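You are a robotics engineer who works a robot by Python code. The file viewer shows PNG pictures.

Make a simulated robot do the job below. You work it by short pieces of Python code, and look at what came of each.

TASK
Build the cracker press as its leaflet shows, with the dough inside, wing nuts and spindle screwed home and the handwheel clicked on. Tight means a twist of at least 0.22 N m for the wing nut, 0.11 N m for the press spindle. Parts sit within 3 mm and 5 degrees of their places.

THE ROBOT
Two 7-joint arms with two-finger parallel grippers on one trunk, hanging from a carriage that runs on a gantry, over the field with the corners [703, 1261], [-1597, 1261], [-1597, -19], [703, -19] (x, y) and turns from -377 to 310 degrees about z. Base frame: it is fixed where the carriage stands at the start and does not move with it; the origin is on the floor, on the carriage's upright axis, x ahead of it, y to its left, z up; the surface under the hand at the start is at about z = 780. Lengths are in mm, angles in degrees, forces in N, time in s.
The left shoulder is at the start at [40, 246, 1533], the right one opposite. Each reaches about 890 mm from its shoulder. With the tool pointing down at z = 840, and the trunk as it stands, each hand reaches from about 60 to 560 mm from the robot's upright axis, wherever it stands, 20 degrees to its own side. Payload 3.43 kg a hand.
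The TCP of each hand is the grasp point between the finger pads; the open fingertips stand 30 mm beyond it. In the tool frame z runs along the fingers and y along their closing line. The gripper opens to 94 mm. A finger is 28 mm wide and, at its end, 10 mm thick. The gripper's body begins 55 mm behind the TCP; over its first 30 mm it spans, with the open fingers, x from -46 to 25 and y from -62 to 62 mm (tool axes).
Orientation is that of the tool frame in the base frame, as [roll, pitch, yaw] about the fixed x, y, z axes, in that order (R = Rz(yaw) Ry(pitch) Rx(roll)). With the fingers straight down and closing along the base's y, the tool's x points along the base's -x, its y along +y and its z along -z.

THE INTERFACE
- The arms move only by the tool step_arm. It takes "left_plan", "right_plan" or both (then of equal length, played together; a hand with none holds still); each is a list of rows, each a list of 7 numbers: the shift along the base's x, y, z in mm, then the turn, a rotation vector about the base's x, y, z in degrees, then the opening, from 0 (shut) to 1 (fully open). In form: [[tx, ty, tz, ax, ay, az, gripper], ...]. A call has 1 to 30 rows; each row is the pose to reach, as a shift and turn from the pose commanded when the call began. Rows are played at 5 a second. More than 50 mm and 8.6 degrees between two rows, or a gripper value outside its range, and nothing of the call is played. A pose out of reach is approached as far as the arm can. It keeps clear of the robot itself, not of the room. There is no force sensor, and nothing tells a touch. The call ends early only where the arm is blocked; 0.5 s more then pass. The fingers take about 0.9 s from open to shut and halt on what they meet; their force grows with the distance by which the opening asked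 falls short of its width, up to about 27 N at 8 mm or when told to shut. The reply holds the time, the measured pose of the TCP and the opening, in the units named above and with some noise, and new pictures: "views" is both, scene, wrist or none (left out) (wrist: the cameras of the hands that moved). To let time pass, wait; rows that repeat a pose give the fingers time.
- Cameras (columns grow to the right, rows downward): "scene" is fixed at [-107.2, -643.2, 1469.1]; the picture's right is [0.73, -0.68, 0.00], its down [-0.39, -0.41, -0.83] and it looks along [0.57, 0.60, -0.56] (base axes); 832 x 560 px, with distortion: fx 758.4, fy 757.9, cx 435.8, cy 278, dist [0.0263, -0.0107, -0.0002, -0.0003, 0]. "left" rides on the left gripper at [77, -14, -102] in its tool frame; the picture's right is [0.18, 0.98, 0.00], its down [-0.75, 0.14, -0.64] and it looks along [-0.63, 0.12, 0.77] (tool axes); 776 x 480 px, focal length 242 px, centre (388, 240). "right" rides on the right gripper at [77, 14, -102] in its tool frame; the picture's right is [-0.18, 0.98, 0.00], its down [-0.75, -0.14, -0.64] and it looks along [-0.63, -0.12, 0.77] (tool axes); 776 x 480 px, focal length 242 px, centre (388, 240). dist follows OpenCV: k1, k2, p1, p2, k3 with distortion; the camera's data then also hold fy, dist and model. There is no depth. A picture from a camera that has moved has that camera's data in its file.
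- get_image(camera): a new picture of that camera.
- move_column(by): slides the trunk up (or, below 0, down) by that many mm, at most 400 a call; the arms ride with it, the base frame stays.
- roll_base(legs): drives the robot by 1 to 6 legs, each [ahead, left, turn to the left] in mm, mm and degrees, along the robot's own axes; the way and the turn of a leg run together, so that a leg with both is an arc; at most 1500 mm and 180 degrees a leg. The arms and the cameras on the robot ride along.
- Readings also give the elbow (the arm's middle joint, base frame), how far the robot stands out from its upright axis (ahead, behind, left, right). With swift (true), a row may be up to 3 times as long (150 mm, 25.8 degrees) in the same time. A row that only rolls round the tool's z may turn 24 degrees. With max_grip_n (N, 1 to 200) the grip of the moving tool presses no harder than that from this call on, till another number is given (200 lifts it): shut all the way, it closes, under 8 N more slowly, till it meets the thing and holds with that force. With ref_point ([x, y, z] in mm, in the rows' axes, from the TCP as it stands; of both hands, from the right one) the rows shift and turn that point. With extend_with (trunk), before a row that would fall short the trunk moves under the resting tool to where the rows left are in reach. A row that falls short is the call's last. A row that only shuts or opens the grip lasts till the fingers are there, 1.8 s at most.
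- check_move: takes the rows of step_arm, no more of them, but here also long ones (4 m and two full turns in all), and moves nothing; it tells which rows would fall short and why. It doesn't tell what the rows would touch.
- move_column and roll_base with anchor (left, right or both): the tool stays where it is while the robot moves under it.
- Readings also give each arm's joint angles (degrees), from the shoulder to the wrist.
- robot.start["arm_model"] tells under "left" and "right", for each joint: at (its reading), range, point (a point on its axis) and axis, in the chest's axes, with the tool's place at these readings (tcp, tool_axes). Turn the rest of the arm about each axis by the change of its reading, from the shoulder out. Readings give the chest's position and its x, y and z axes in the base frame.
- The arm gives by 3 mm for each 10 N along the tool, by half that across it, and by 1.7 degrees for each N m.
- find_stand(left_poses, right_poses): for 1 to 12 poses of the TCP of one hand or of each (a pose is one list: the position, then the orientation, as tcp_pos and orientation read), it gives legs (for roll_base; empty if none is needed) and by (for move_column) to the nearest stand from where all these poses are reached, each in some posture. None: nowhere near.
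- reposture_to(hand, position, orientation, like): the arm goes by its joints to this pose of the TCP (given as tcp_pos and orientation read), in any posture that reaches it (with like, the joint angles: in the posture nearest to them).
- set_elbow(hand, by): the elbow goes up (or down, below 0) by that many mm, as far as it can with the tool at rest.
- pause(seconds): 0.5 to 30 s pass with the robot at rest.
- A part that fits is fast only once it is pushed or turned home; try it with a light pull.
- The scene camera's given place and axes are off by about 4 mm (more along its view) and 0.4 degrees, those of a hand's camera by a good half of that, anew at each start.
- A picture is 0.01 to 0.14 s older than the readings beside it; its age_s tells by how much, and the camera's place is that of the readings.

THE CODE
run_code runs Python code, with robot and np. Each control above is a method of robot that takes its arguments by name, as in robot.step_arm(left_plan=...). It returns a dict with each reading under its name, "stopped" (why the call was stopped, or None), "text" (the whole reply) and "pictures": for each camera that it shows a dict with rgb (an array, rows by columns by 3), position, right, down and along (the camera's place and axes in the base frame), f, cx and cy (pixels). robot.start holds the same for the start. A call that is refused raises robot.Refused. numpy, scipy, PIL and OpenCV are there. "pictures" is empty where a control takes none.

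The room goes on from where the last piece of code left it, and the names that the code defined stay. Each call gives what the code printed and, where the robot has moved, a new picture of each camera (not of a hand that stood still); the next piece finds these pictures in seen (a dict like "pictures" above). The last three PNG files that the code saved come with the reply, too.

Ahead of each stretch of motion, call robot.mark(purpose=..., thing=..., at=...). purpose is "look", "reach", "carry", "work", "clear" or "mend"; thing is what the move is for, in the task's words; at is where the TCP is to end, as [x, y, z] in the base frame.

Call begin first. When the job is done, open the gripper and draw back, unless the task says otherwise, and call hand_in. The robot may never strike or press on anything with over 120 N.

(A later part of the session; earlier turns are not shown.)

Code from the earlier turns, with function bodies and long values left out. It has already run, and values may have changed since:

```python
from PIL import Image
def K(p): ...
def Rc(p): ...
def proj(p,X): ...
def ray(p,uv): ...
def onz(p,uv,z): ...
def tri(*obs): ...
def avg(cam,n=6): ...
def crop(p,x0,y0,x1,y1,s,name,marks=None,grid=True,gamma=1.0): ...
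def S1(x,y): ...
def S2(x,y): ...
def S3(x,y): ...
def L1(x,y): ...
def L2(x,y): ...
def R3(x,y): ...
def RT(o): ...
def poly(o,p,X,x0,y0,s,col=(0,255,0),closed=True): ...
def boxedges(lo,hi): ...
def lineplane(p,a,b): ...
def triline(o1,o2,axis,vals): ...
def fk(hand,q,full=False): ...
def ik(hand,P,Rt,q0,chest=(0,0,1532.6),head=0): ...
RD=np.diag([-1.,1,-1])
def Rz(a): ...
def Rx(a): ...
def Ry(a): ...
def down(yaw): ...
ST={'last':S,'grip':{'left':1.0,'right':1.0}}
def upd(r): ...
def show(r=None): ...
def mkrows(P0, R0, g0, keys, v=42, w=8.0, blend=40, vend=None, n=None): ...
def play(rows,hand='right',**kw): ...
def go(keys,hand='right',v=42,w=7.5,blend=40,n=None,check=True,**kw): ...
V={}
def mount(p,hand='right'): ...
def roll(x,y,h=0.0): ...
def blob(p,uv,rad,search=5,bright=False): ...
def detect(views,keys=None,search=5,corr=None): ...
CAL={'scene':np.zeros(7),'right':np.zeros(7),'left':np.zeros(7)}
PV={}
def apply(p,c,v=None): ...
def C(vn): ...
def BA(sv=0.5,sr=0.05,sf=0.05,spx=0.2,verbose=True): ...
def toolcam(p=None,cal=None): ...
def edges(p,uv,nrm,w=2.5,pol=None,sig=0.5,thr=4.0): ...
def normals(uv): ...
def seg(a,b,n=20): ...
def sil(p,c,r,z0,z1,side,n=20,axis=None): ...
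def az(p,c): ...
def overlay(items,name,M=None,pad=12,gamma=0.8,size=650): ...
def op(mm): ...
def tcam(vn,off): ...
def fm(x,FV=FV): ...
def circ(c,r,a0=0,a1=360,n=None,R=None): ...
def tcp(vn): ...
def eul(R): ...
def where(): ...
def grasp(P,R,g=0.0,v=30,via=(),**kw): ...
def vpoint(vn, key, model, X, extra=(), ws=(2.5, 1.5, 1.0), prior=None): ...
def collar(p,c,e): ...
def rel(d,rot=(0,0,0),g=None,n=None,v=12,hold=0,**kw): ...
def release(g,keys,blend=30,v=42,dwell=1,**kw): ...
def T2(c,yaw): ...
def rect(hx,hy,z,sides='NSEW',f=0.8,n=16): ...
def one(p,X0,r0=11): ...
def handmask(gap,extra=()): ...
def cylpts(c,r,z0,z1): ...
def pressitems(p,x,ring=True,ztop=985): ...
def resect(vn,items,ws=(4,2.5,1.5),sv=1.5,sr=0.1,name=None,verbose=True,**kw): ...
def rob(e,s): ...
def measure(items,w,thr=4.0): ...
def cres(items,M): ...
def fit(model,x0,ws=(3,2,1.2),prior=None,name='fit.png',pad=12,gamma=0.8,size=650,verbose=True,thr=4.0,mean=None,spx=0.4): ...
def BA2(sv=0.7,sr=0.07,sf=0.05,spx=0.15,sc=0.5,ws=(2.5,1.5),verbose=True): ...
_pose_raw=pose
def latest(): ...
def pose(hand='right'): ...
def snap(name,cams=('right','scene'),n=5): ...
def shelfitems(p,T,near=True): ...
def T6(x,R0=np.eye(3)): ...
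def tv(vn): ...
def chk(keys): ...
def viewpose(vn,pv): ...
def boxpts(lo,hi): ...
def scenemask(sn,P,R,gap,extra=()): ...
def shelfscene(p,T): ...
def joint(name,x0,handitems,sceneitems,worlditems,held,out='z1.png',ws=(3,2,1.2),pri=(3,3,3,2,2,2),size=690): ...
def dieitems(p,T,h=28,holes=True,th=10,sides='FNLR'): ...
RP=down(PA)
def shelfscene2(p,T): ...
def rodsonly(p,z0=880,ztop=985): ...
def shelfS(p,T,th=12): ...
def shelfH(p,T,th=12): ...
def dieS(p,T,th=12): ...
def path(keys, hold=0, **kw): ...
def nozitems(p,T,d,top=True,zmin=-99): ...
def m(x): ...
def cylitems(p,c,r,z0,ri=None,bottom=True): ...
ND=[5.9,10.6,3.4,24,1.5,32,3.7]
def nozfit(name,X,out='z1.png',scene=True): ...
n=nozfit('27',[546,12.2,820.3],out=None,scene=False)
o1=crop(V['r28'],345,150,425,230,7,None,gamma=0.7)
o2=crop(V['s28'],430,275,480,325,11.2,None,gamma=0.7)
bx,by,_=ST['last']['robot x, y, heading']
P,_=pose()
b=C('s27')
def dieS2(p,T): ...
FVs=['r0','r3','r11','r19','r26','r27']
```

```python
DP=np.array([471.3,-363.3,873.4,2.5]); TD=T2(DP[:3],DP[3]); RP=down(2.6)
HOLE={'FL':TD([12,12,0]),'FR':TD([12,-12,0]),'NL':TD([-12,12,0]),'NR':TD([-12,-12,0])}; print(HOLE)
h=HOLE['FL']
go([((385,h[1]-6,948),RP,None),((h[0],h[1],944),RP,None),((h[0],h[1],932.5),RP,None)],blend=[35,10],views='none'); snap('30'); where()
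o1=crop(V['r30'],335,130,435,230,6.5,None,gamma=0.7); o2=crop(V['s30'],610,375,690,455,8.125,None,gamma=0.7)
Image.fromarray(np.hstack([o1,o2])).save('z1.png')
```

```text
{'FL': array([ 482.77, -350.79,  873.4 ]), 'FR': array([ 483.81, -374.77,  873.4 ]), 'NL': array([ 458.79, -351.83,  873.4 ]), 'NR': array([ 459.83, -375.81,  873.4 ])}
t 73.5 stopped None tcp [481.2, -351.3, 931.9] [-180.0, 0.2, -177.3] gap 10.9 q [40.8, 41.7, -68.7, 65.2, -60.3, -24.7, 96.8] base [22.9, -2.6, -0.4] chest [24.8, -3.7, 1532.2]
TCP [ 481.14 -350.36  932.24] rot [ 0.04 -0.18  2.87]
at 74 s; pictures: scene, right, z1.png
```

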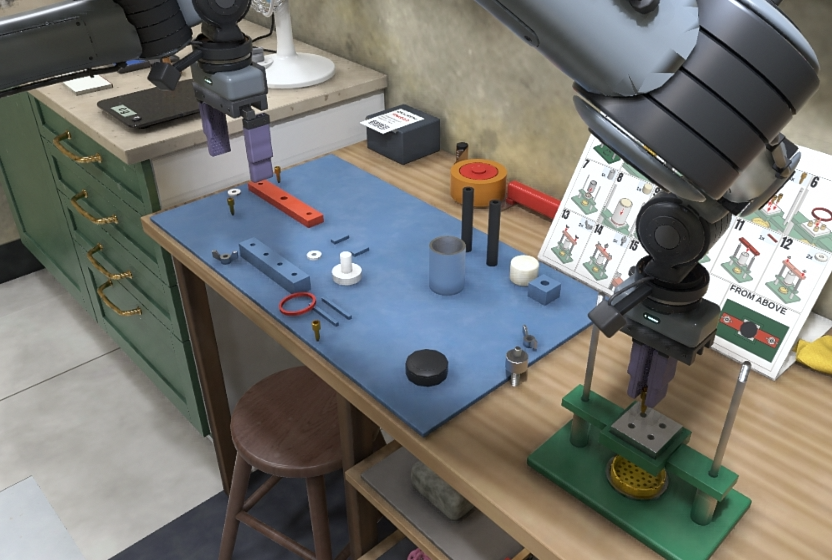

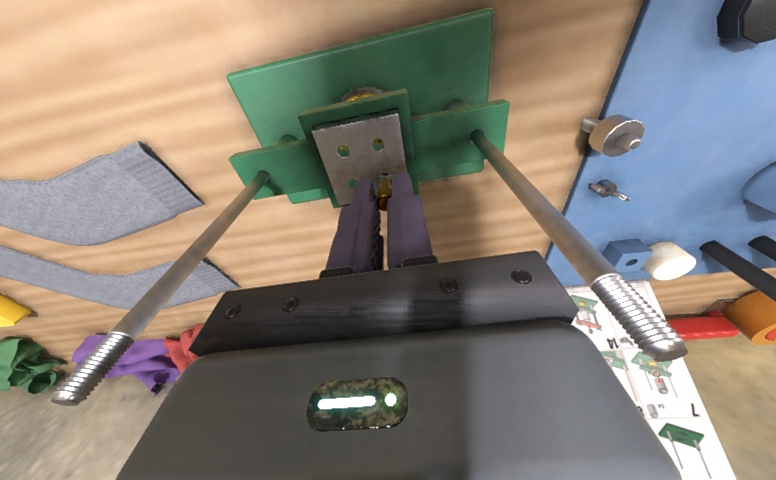

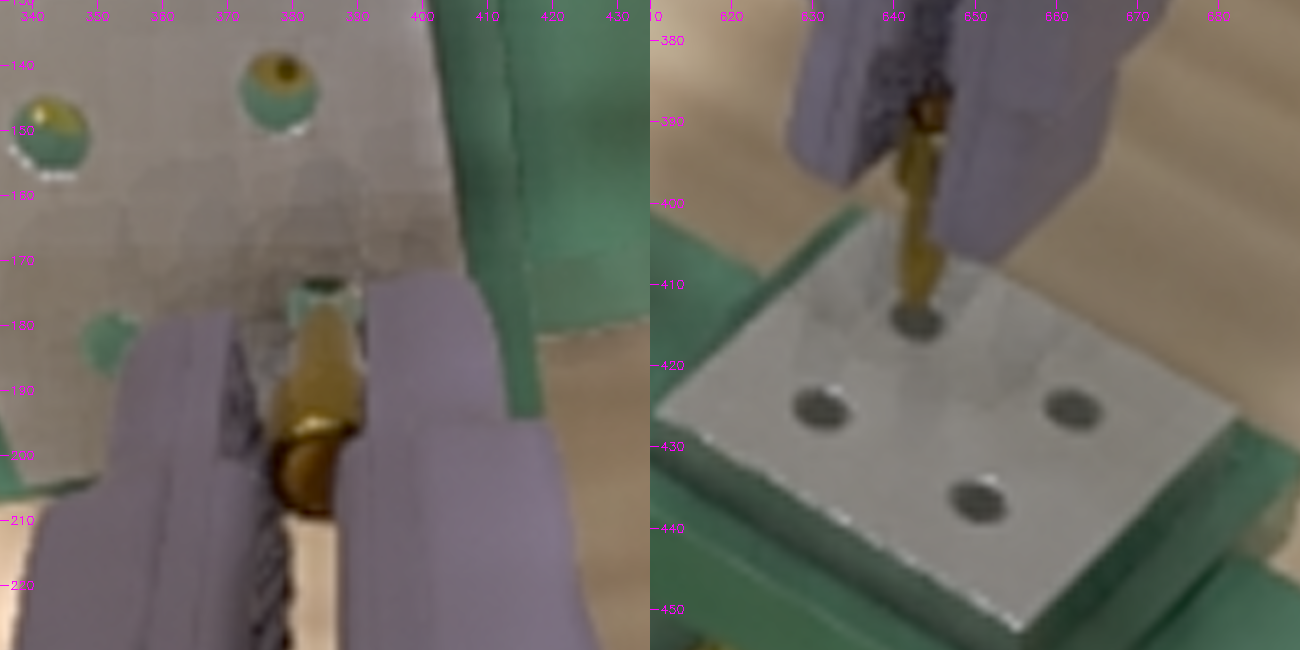

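```python
SP=np.array([470.89,-363.93,861.07,2.58]); TS=T2(SP[:3],SP[3])
def dieH(p,holes=('NL','NR')):
    return [(p,circ(HOLE[k],3.65,n=20)) for k in holes]+[(p,TD(e)) for e in rect(27.8,27.8,0,'N')+rect(27.9,27.9,0,'LR')]
def nozpose(name,holes,x0=(0,0,22.7,0),out='z1.png'):
    rn,sn='r'+name,'s'+name; gap=V[rn]['read']['right_finger_gap']; m1=handmask(gap,[cylpts([0,0],7,22,55)])
    def mm(x):
        p,P,R=viewpose(rn,x); p['mask']=m1; return rodsonly(p)+shelfH(p,TS,11.2)+dieH(p,holes)
    PV[rn]=fit(mm,np.zeros(6),prior=[.7]*3+[.06]*3,ws=(3,2,1.2),name=None)
    P,R=tcp(rn); p=C(rn); p.pop('mask'); b=C(sn); b.pop('mask',None)
    def m(x):
        Th=T6([x[0],x[1],x[2],0,x[3],0],RD); T=lambda X:P+Th(X)@R.T; o=T([0,0,0]); ax=T([0,0,1])-o
        tipS=T([0,0,-32])
        return [(p,T(circ([0,0,0],5.9,-50,-5,8))),(p,sil(p,o,5.9,-9,-1,1,8,ax)),(p,T(circ([0,0,-32.2],1.6,110,230,8))),(p,sil(p,o,3.4,-24,-19,1,5,ax)),(p,sil(p,o,3.4,-24,-19,-1,5,ax)),
                (b,sil(b,o,3.4,-23,-16,-1,8,ax)),(b,sil(b,o,5.9,-9,-4,-1,5,ax))]
    x=fit(m,x0,prior=[1.5,.25,.7,1.5],ws=(2,1.2),name=out,size=550,pad=14,gamma=.7)
    Th=T6([x[0],x[1],x[2],0,x[3],0],RD); T=lambda X:P+Th(X)@R.T
    print('TCP',P,eul(R),'head',T([0,0,0]),'mid',T([0,0,-20]),'tip',T([0,0,-32])); return T,x
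T,nx=nozpose('30',('NL','NR')); print(HOLE['FL'])
```

```text
fit [ 0.67  0.31 -0.33  0.05  0.   -0.06] sd [0.08 0.12 0.14 0.04 0.03 0.03] n 295 med 0.24
fit [-0.34 -0.15 22.93  0.23] sd [0.3  0.09 0.39 0.61] n 45 med 0.16
TCP [ 481.79 -350.04  931.9 ] [ 0.09 -0.18  2.81] head [ 482.22 -350.13  908.97] mid [ 482.2  -350.11  888.97] tip [ 482.19 -350.09  876.97]
[ 482.77 -350.79  873.4 ]
at 74 s; pictures: z1.png
```

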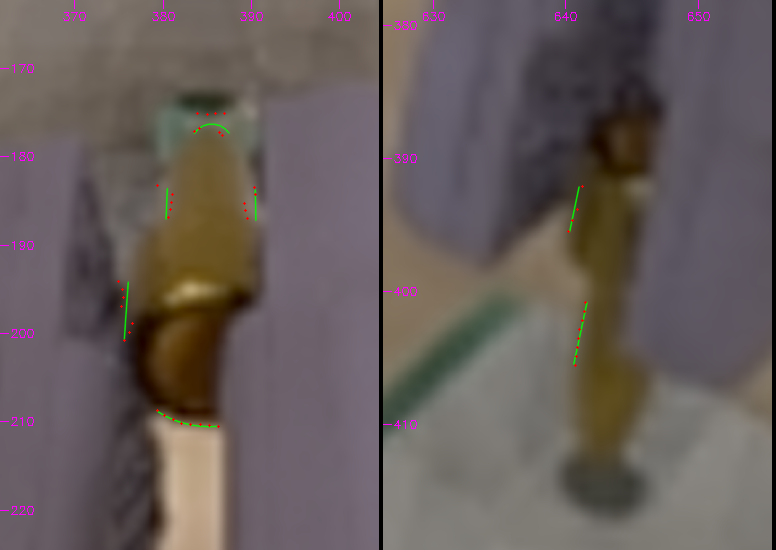

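```python
def insert(dx,dy,dz,steps=(0.1,0.25,0.45,0.65,0.85,1.0),rot=(0,0,0),**kw):
    return path([[dx,dy,dz*s_,*rot] for s_ in steps],**kw)
insert(0.55,-0.65,-25.8); snap('31')
def reshand(rn,items,held=(),ws=(3,2,1.2),name=None,size=900):
    m1=handmask(V[rn]['read']['right_finger_gap'],held)
    def mm(x):
        p,P,R=viewpose(rn,x); p['mask']=m1; return items(p)
    PV[rn]=fit(mm,np.zeros(6),prior=[.7]*3+[.06]*3,ws=ws,name=name,size=size); P,R=tcp(rn); print('TCP',P,eul(R)); return P,R
reshand('r31',lambda p:rodsonly(p)+shelfH(p,TS,11.2)+dieH(p),[cylpts([0,0],7,22,55)])
o1=crop(V['r31'],335,140,435,240,6.5,None,gamma=0.7); o2=crop(V['s31'],610,375,690,455,8.125,None,gamma=0.7)
Image.fromarray(np.hstack([o1,o2])).save('z1.png')
```

```text
t 75.0 stopped None tcp [482.5, -351.4, 908.2] [-180.0, 0.2, -177.3] gap 10.9 q [40.0, 38.9, -69.6, 59.4, -56.9, -23.5, 93.3] base [23.0, -2.6, -0.4] chest [24.8, -3.6, 1532.2]
TCP [ 482.7  -351.02  908.57] rot [-0.   -0.27  2.87]
fit [-0.09  0.79 -0.97  0.05  0.08 -0.1 ] sd [0.05 0.1  0.12 0.03 0.03 0.02] n 284 med 0.24
TCP [ 482.45 -350.27  907.49] [ 0.05 -0.2   2.77]
at 75 s; pictures: scene, right, z1.png
```

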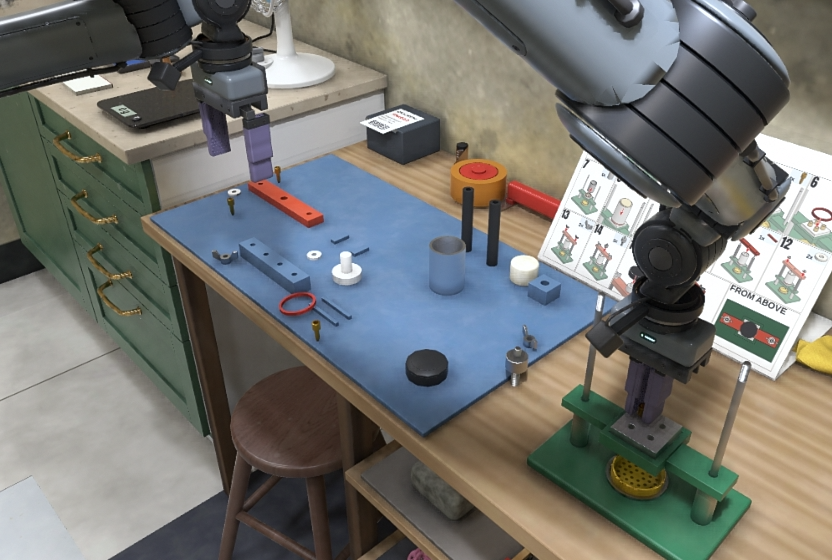

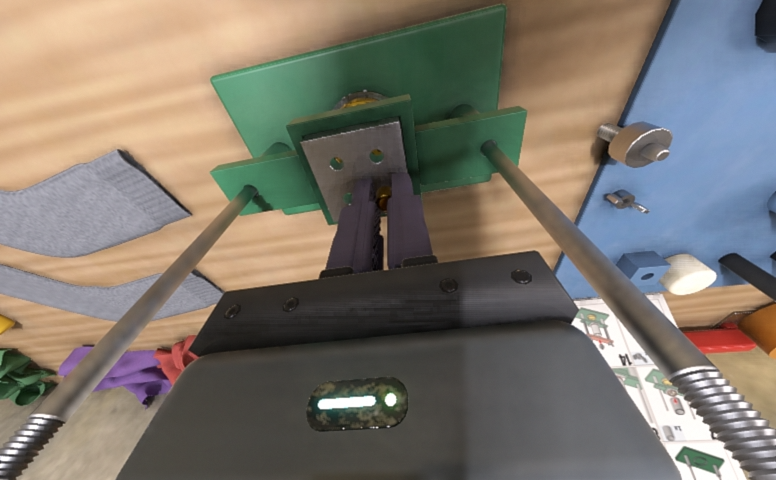

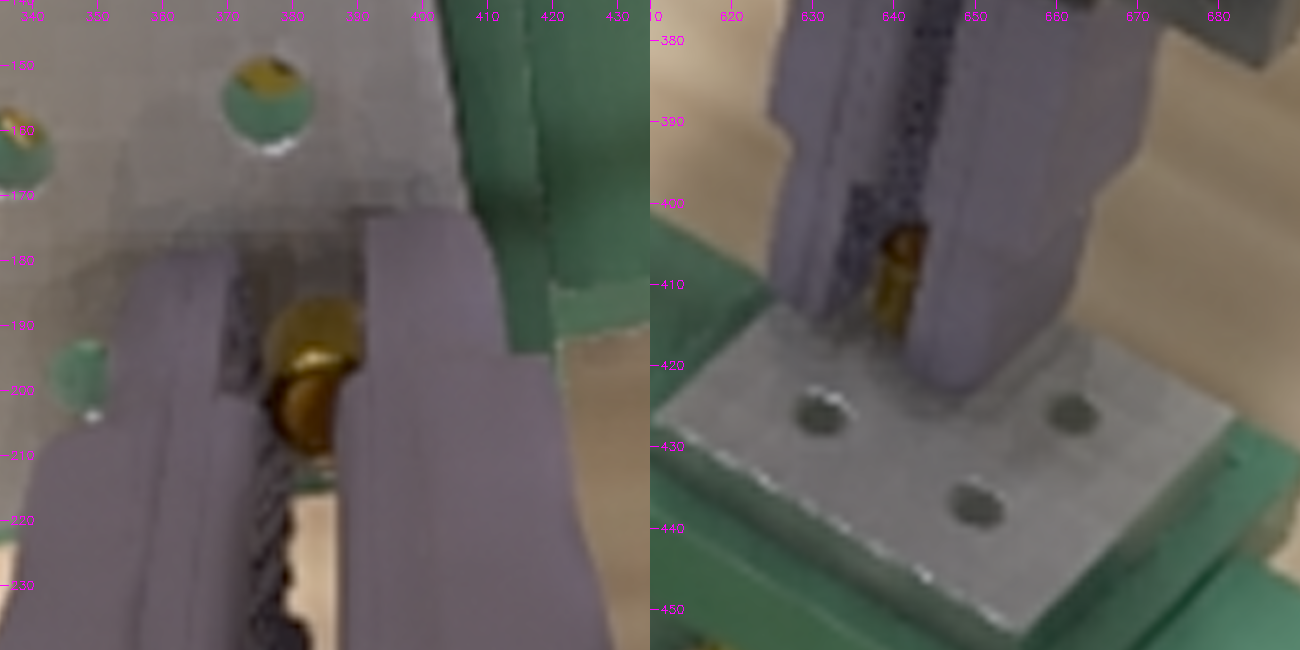

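```python
def leave(g,y,relx=400,rely=-150,z=930,gend=22,Rend=RD,zup=928):
    P,R=pose(); bx,by,_=ST['last']['robot x, y, heading']
    return release(op(g),[((P[0],P[1],zup+4),RP,None),((380,y,zup+6),RP,None),((385,-230,z+3),Rend,op(gend)),((bx+relx,by+rely,z),Rend,op(gend))],blend=[12,35,40])
robot.mark(purpose='clear',thing='nozzle 1',at=[385,-356,934])
leave(20,-357)
robot.mark(purpose='reach',thing='nozzle 2',at=[351,94.5,843])
roll(-50,240); snap('32'); where()
n=nozfit('32',[350.8,94.3,820.3],scene=False)
go([((n[0],n[1],862),RD,op(22))],views='none'); snap('33'); where()
n=nozfit('33',n,scene=False,out='z2.png')
```

```text
t 78.0 stopped None tcp [421.4, -154.0, 929.6] [-179.9, -0.2, 179.9] gap 21.9 q [36.3, 27.1, -70.1, 76.6, -66.1, -41.7, 121.5] base [23.0, -2.6, -0.4] chest [24.7, -3.7, 1532.7]
TCP [ 421.27 -153.63  928.11] rot [-0.06  0.23 -0.09]
t 80.1 stopped None tcp [347.6, 87.8, 927.9] [-179.9, -0.2, -180.0] gap 21.9 q [36.2, 27.1, -70.1, 76.6, -66.0, -41.7, 121.5] base [-53.5, 240.0, -0.3] chest [-51.0, 240.4, 1533.2]
TCP [347.67  89.24 928.84] rot [0.02 0.19 0.  ]
fit [351.25  93.22 820.03] sd [0.23 0.09 0.58] n 58 med 0.20
t 81.2 stopped None tcp [352.9, 91.5, 862.8] [-179.9, -0.2, -180.0] gap 21.9 q [34.7, 21.2, -73.6, 61.3, -53.1, -37.7, 109.1] base [-53.6, 240.5, -0.3] chest [-51.2, 240.7, 1533.2]
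TCP [352.33  93.01 862.6 ] rot [0.01 0.23 0.14]
fit [351.17  93.44 820.21] sd [0.29 0.09 0.55] n 57 med 0.30
at 81 s; pictures: scene, right, left, z1.png, z2.png
```

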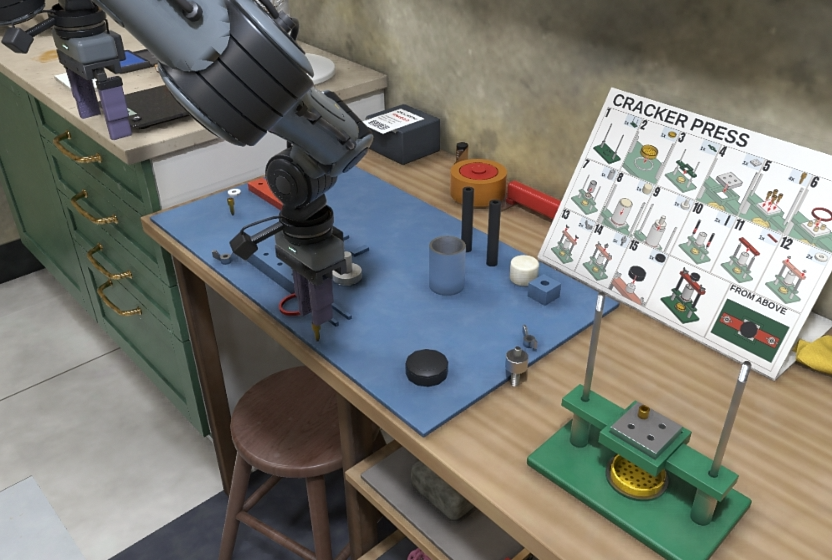

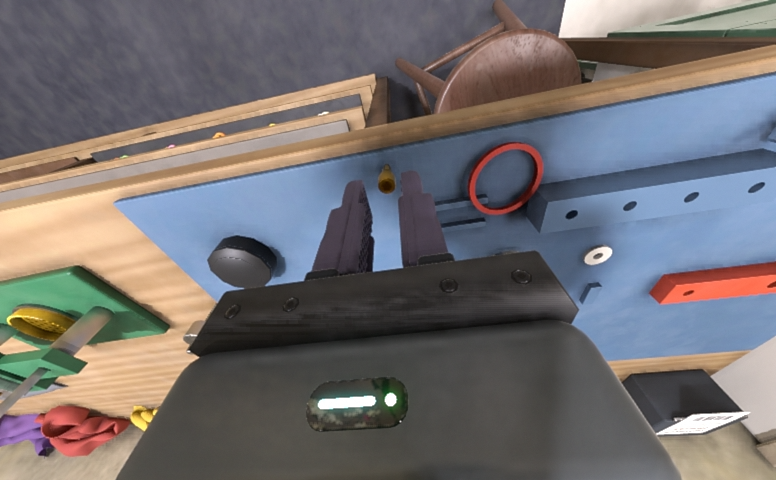

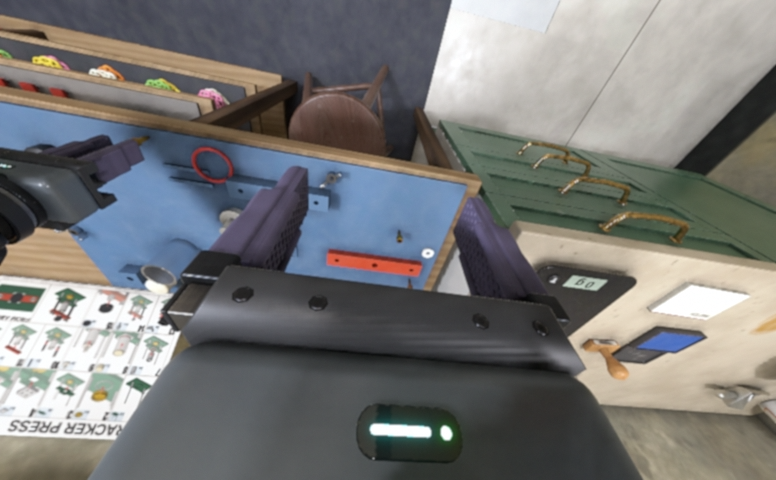

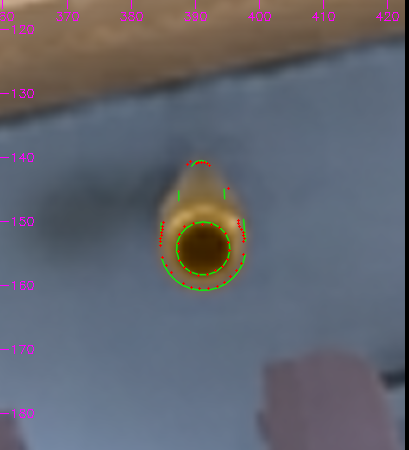

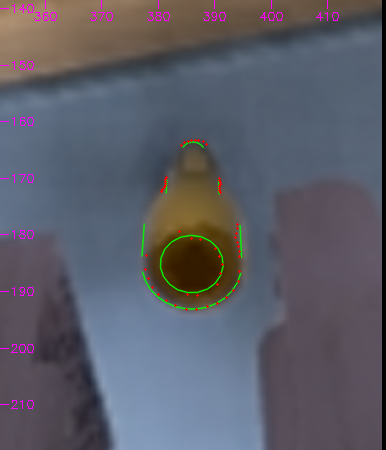

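```python
def fetchnoz(n,key,label,nm):
    grasp((n[0],n[1],820.2-7.0+30),RD,v=12,views='none')
    assert 9.5<ST['last']['right_finger_gap']<12.3
    h=HOLE[key]; robot.mark(purpose='carry',thing=label,at=[round(h[0]),round(h[1]),907])
    bx,by,_=ST['last']['robot x, y, heading']; P,_=pose()
    go([((P[0],P[1],885),RD,None),((bx+360,by-200,950),RP,None)],views='none',blend=30)
    roll(25,0)
    assert 9.5<ST['last']['right_finger_gap']<12.3
    go([((385,h[1]-6,950),RP,None),((h[0],h[1],949),RP,None),((h[0],h[1],933),RP,None)],blend=[35,8],views='none'); snap(nm); where()
    o1=crop(V['r'+nm],335,130,435,230,6.5,None,gamma=0.7); o2=crop(V['s'+nm],610,375,690,455,8.125,None,gamma=0.7)
    Image.fromarray(np.hstack([o1,o2])).save('z2.png')
fetchnoz(n,'FR','nozzle 2','34')
T,nx=nozpose('34',('NL','NR'),(0,0,23,0)); print(HOLE['FR'])
```

```text
t 83.0 stopped None tcp [350.7, 92.6, 842.9] [179.9, 0.3, 179.9] gap 10.5 q [34.0, 19.4, -74.9, 56.7, -48.9, -36.1, 105.7] base [-53.6, 240.5, -0.3] chest [-51.1, 240.7, 1533.2]
TCP [351.61  93.88 842.43] rot [ 0.13 -0.27  0.11]
t 84.6 stopped None tcp [304.6, 40.0, 951.0] [-179.7, 0.3, -177.9] gap 10.5 q [32.5, 38.3, -69.2, 91.3, -67.7, -42.3, 123.7] base [-53.6, 240.5, -0.3] chest [-50.1, 240.3, 1534.5]
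t 86.7 stopped None tcp [383.9, -204.0, 952.8] [-179.7, 0.1, -177.9] gap 10.5 q [32.5, 38.4, -69.2, 91.4, -67.7, -42.3, 123.6] base [29.3, -3.4, -0.0] chest [27.8, -2.1, 1533.9]
t 89.1 stopped None tcp [483.3, -376.1, 930.5] [-179.9, -0.1, -177.4] gap 10.5 q [39.4, 43.1, -66.7, 63.4, -59.7, -23.7, 93.4] base [29.5, -3.8, -0.0] chest [27.9, -2.4, 1534.4]
TCP [ 482.93 -375.26  929.59] rot [-0.13  0.03  2.65]
fit [ 0.51  0.25  0.73  0.02 -0.01 -0.1 ] sd [0.07 0.12 0.13 0.03 0.03 0.03] n 286 med 0.24
fit [-0.33 -0.35 23.    0.24] sd [0.3  0.09 0.4  0.4 ] n 44 med 0.17
TCP [ 483.44 -375.1   930.33] [-0.11  0.02  2.55] head [ 483.78 -375.48  907.33] mid [ 483.69 -375.52  887.33] tip [ 483.64 -375.54  875.33]
[ 483.81 -374.77  873.4 ]
at 89 s; pictures: scene, right, left, z2.png, z1.png
```

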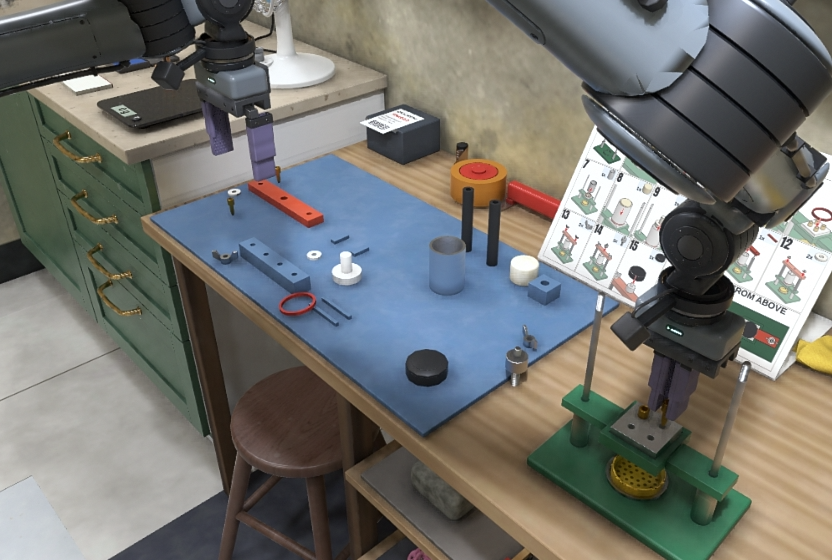

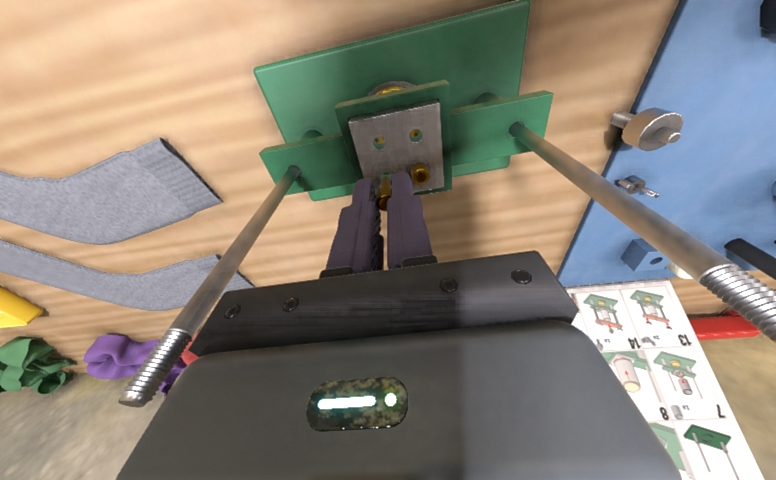

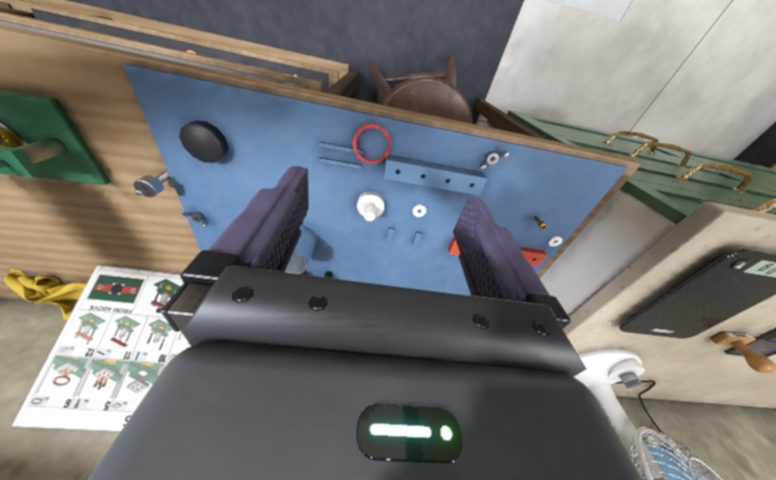

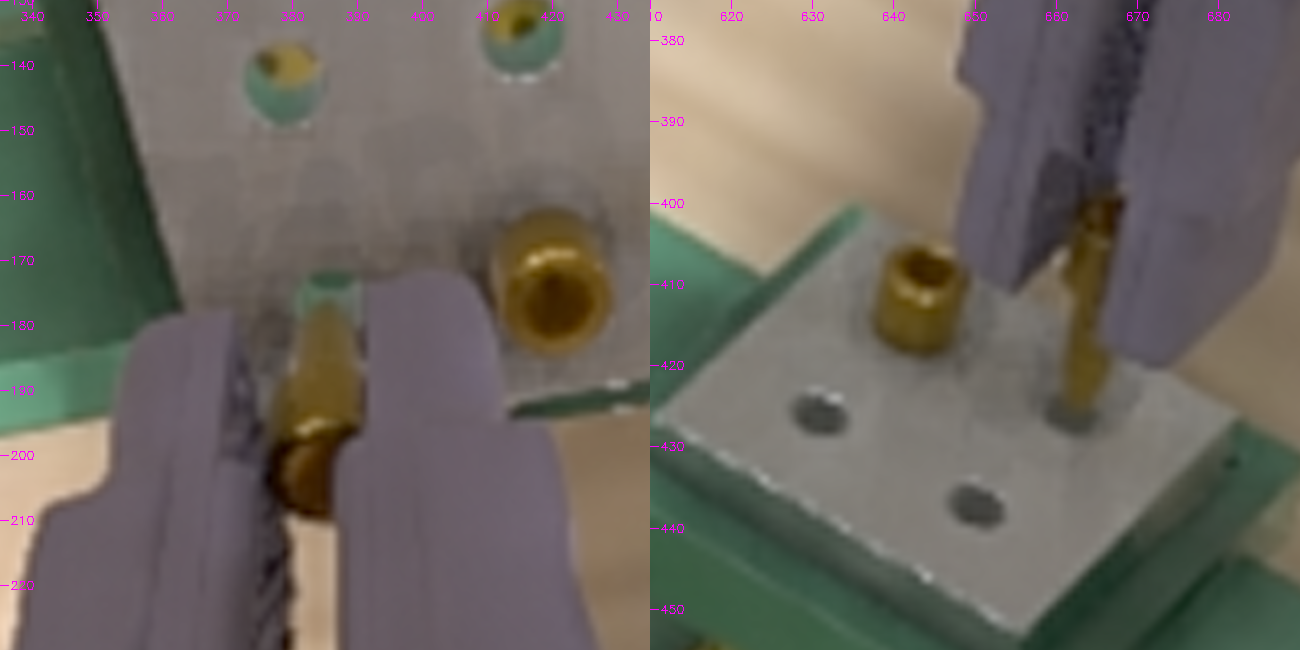

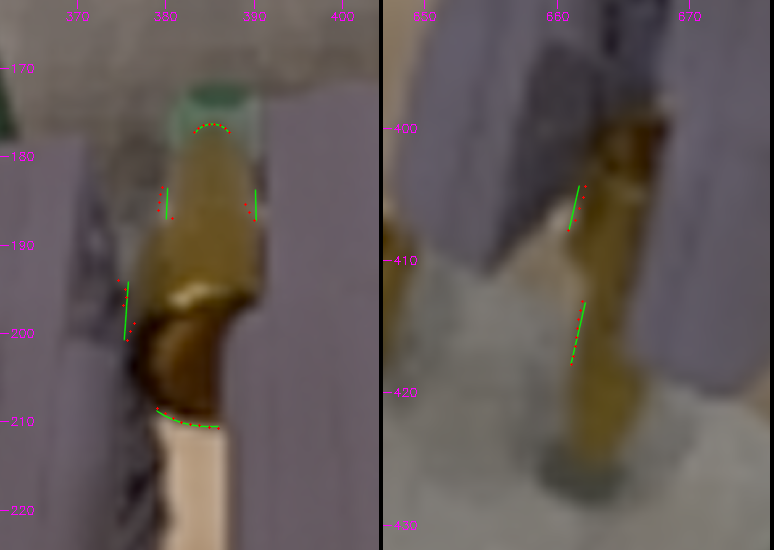

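```python
insert(0.15,0.55,-23.7,steps=(0.04,0.2,0.42,0.65,0.85,1.0)); snap('35')
reshand('r35',lambda p:rodsonly(p)+shelfH(p,TS,11.2)+dieH(p),[cylpts([0,0],7,22,55)])
o1=crop(V['r35'],335,140,445,240,6.5,None,gamma=0.7); o2=crop(V['s35'],610,375,690,455,8.125,None,gamma=0.7)
Image.fromarray(np.hstack([o1,o2])).save('z1.png')
```

```text
t 90.6 stopped None tcp [483.4, -375.8, 907.4] [-179.9, -0.1, -177.4] gap 10.5 q [38.8, 40.4, -67.6, 58.2, -56.7, -22.7, 90.4] base [29.5, -3.8, -0.0] chest [27.9, -2.4, 1534.4]
TCP [ 483.45 -374.37  907.11] rot [0.01 0.06 2.61]
fit [-0.21  0.42  0.46 -0.02 -0.03 -0.02] sd [0.05 0.11 0.1  0.03 0.03 0.02] n 287 med 0.27
TCP [ 483.29 -374.02  907.62] [-0.01  0.03  2.59]
at 91 s; pictures: scene, right, z1.png
```

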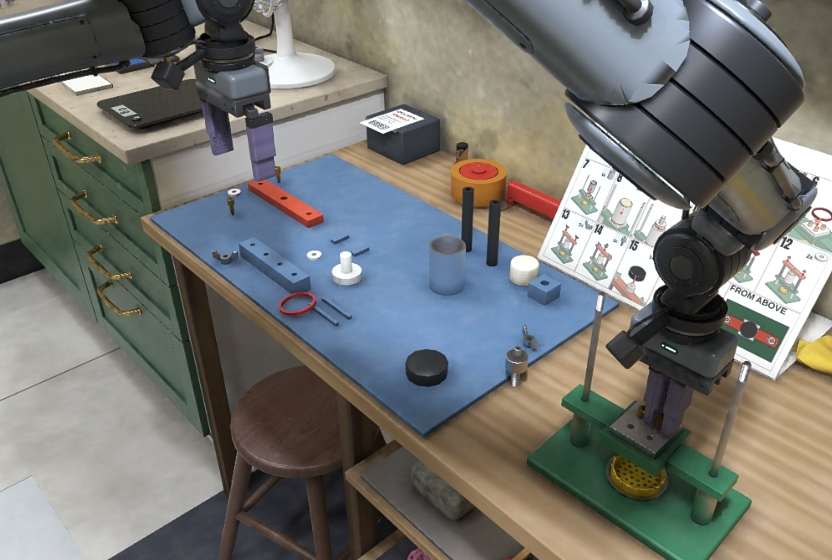

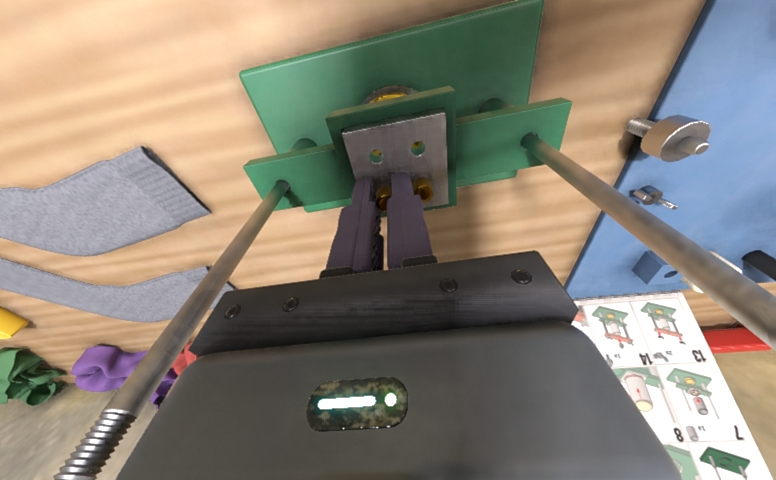

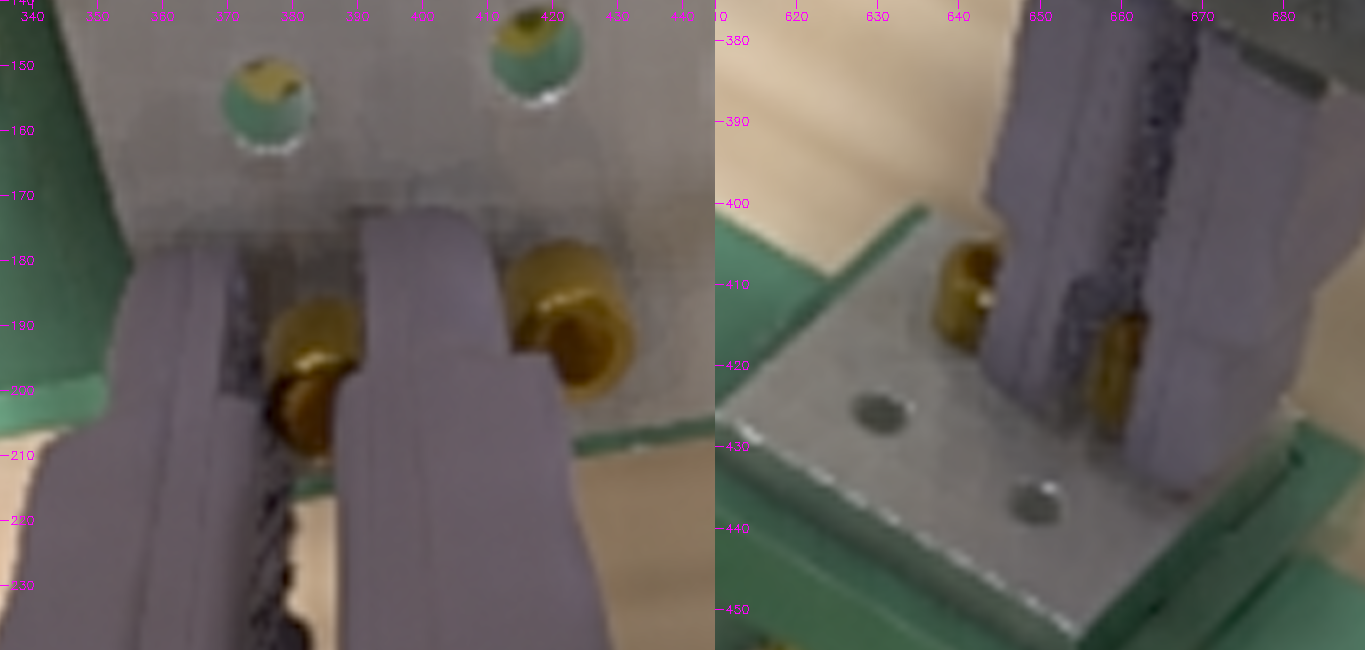

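```python
def leave2(g,dy,y,relx=400,rely=-150,z=930,gend=22,Rend=RD,zup=934):
    P,R=pose(); bx,by,_=ST['last']['robot x, y, heading']
    first=[[0,dy,0,0,0,0,op(g)],[0,dy,0,0,0,0,op(g)],[0,dy,0,0,0,0,op(g)],[0,dy,5,0,0,0,op(g)],[0,dy,15,0,0,0,op(g)]]
    P1=P+[0,dy,15]; rows=mkrows(P1,R,op(g),[((P1[0],P1[1],zup),RP,None),((380,y,zup+2),RP,op(gend)),((385,-230,z+3),Rend,op(gend)),((bx+relx,by+rely,z),Rend,op(gend))],v=42,w=7.5,blend=[10,35,40])
    rows[:,:3]+=[0,dy,15]; rows=np.vstack([first,rows]); c=robot.check_move(right_plan=np.round(rows,4).tolist())['text']; assert 'every row' in c,c
    r=play(rows,views='none'); show(r)
robot.mark(purpose='clear',thing='nozzle 2',at=[385,-374,934])
leave2(14.0,-0.8,-375,relx=410)
robot.mark(purpose='reach',thing='nozzle 3',at=[453,500,843])
roll(40,640); snap('36'); where()
n=nozfit('36',[453,499.5,820.3],scene=False)
go([((n[0],n[1],862),RD,op(22))],views='none'); snap('37'); where()
n=nozfit('37',n,scene=False,out='z2.png')
crop(V['s37'],600,385,700,465,8,'z1.png')
```

```text
t 94.3 stopped None tcp [438.8, -154.6, 928.8] [-179.9, 0.1, -179.9] gap 22.6 q [36.1, 26.1, -68.2, 74.3, -66.1, -42.1, 119.1] base [29.5, -3.8, -0.0] chest [27.9, -2.4, 1533.7]
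t 98.1 stopped None tcp [450.0, 487.6, 929.6] [-179.9, 0.1, -179.8] gap 22.6 q [36.1, 26.2, -68.2, 74.3, -66.1, -42.0, 119.1] base [40.2, 639.4, 0.1] chest [40.6, 638.4, 1532.7]
TCP [449.98 488.21 928.44] rot [-0.07  0.06  0.33]
fit [453.14 499.52 820.36] sd [0.23 0.08 0.57] n 62 med 0.17
t 99.6 stopped None tcp [452.6, 498.9, 862.9] [-179.8, 0.0, 179.8] gap 22.6 q [34.7, 19.5, -71.8, 58.9, -53.0, -38.5, 107.5] base [40.2, 639.7, 0.1] chest [40.6, 638.6, 1532.7]
TCP [452.02 498.09 864.53] rot [-0.06 -0.09 -0.15]
fit [453.87 498.73 820.33] sd [0.27 0.07 0.51] n 61 med 0.14
at 100 s; pictures: scene, right, left, z2.png, z1.png
```

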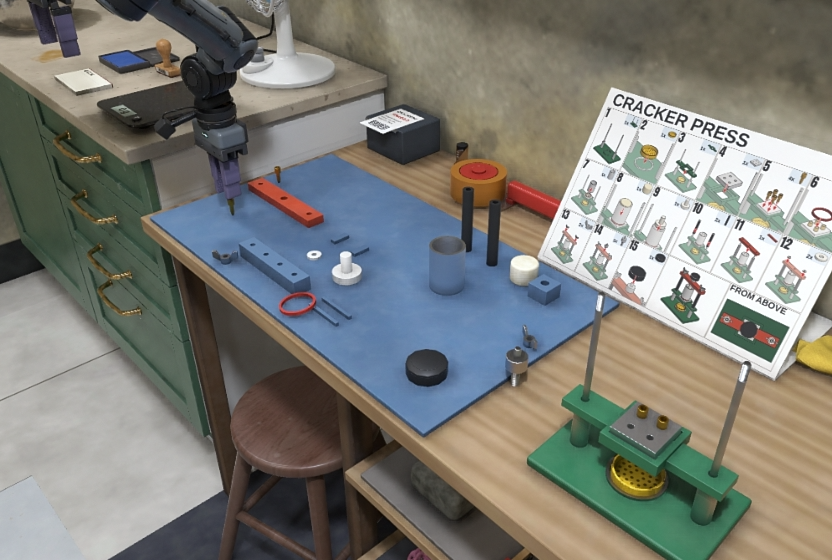

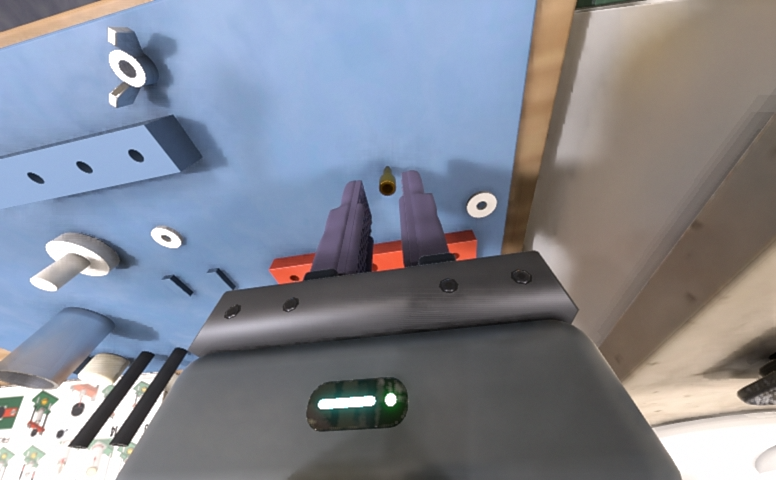

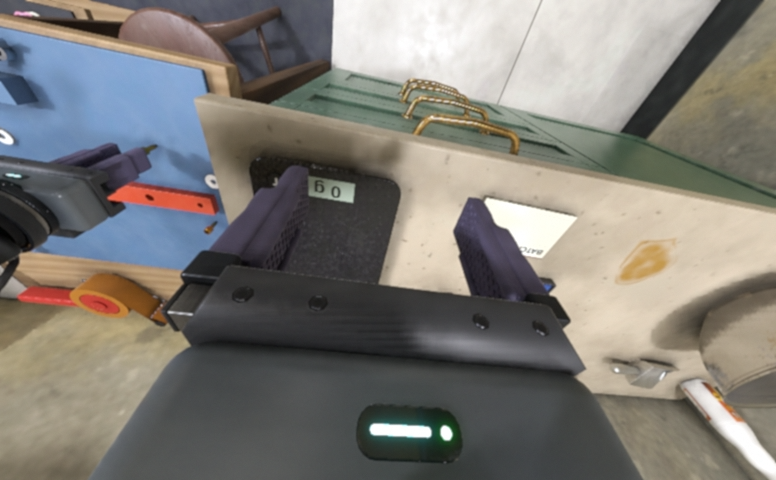

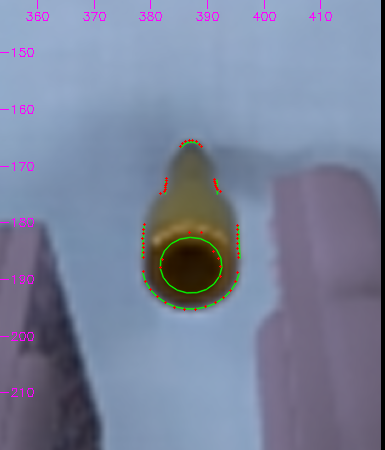

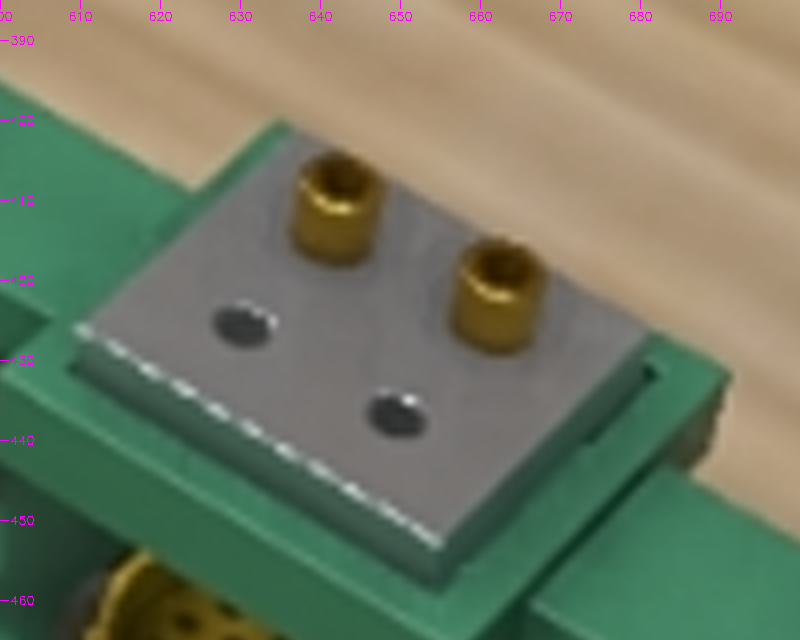

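```python
def rawtcp(vn):
    p=apply(V[vn],CAL['right']); t=toolcam(); R=Rc(p).T@Rc(t); return p['position']-R@t['position'],R
rv=[v for v in V if V[v]['cam']=='right']
D=np.array([rawtcp(v)[0]-V[v]['read']['right_tcp_pos'] for v in rv]); print('pic-read',D.mean(0),D.std(0))
good=[v for v in rv if v in PV and v not in('r11',)]
A_=np.array([tcp(v)[0]-rawtcp(v)[0] for v in good]); B_=np.array([tcp(v)[0]-V[v]['read']['right_tcp_pos'] for v in good])
print('true-pic',A_.mean(0),A_.std(0),'true-read',B_.mean(0),B_.std(0),'avg',((A_+B_)/2).std(0))
BIAS=D.mean(0)
_snap=snap
def snap(name,cams=('right','scene'),n=5):
    _snap(name,cams,n); vn='r'+name
    if vn in V: V[vn]['position']=V[vn]['position']+0.5*(np.array(ST['last']['right_tcp_pos'])+BIAS-rawtcp(vn)[0])
def pose(hand='right'):
    if hand=='left': return _pose_raw(hand)
    if latest(): return tcp(latest())
    P,R=_pose_raw(hand); return (P+np.array(ST['last']['right_tcp_pos'])+BIAS)/2,R
def redie(sn,holes):
    global DP,TD,HOLE
    b=C(sn); b.pop('mask',None); sg={'FL':(1,1),'FR':(1,-1),'NL':(-1,1),'NR':(-1,-1)}
    def m(x):
        T=T2([x[0],x[1],873.4],x[2]); return [(b,T(circ([12*sg[k][0],12*sg[k][1],0],3.65,n=16))) for k in holes]+[(b,T(e)) for e in rect(27.9,27.9,0,'FL')]
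    x=fit(m,DP[[0,1,3]],prior=[1,1,1],ws=(2,1.2),name=None); DP=np.array([x[0],x[1],873.4,x[2]]); TD=T2(DP[:3],DP[3]); HOLE={k:TD([12*s_[0],12*s_[1],0]) for k,s_ in sg.items()}
redie('s27',('NL','NR')); redie('s37',('NL','NR'))
V['r37']['position']=V['r37']['position']+0.5*(np.array(ST['last']['right_tcp_pos'])+BIAS-rawtcp('r37')[0])
n=nozfit('37',[453.4,499,820.3],scene=False,out=None)
def fetchnoz(n,key,label,nm):
    grasp((n[0],n[1],820.2-7.0+30),RD,v=12,views='none')
    assert 9.5<ST['last']['right_finger_gap']<12.3
    h=HOLE[key]; robot.mark(purpose='carry',thing=label,at=[round(h[0]),round(h[1]),907])
    bx,by,_=ST['last']['robot x, y, heading']; P,_=pose()
    go([((P[0],P[1],885),RD,None),((bx+360,by-200,950),RP,None)],views='none',blend=30)
    roll(25,0)
    assert 9.5<ST['last']['right_finger_gap']<12.3
    go([((385,h[1]-6,950),RP,None),((h[0],h[1],949),RP,None),((h[0],h[1],935),RP,None)],blend=[35,8],views='none'); snap(nm); where()
    o1=crop(V['r'+nm],335,130,435,230,6.5,None,gamma=0.7); o2=crop(V['s'+nm],610,385,690,465,8.125,None,gamma=0.7)
    Image.fromarray(np.hstack([o1,o2])).save('z2.png')
fetchnoz(n,'NL','nozzle 3','38')
T,nx=nozpose('38',('NR',),(0,0,23,0)); print(HOLE['NL'])
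```

```text
pic-read [-0.06  1.07 -0.27] [0.78 0.87 0.83]
true-pic [-0.01  0.08 -0.13] [0.47 0.58 0.72] true-read [ 0.18  1.44 -0.39] [0.46 0.49 0.57] avg [0.35 0.41 0.55]
fit [ 471.57 -363.17    2.5 ] sd [0.13 0.1  0.34] n 64 med 0.13
fit [ 470.32 -362.95    2.81] sd [0.12 0.1  0.33] n 64 med 0.09
fit [453.8  499.74 820.04] sd [0.27 0.08 0.51] n 61 med 0.12
t 101.2 stopped None tcp [453.3, 499.2, 842.6] [-179.8, 0.0, -179.7] gap 10.4 q [34.6, 16.7, -73.1, 52.2, -49.1, -36.0, 103.2] base [40.2, 639.7, 0.1] chest [40.6, 638.6, 1532.7]
TCP [453.85 500.03 842.32] rot [-0.11  0.02  0.35]
t 102.7 stopped None tcp [400.5, 438.5, 949.8] [-179.8, 0.0, -177.8] gap 10.4 q [31.5, 37.6, -66.8, 90.0, -68.4, -42.6, 122.0] base [40.2, 639.7, 0.1] chest [40.7, 638.7, 1532.6]
t 106.5 stopped None tcp [375.7, -200.7, 949.8] [-179.7, 0.1, -178.8] gap 10.4 q [31.5, 37.7, -66.8, 90.0, -68.3, -42.6, 121.9] base [20.0, 5.7, -0.9] chest [18.0, 6.3, 1533.4]
t 108.9 stopped None tcp [458.2, -352.5, 934.7] [-179.8, -0.1, -177.3] gap 10.4 q [37.7, 43.4, -64.8, 68.0, -61.3, -26.7, 95.7] base [20.0, 5.4, -0.9] chest [18.0, 6.1, 1532.9]
TCP [ 458.69 -351.46  935.04] rot [-0.08 -0.03  2.64]
fit [ 0.64 -0.7  -0.48 -0.03 -0.01 -0.01] sd [0.1  0.13 0.16 0.03 0.04 0.03] n 243 med 0.19
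fit [ 0.21 -0.01 22.1   0.1 ] sd [0.3  0.09 0.4  0.49] n 45 med 0.23
TCP [ 459.34 -352.22  934.58] [-0.1  -0.04  2.62] head [ 459.15 -352.27  912.48] mid [ 459.13 -352.31  892.48] tip [ 459.12 -352.33  880.48]
[ 457.75 -351.55  873.4 ]
at 109 s; pictures: scene, right, left, z2.png, z1.png
```

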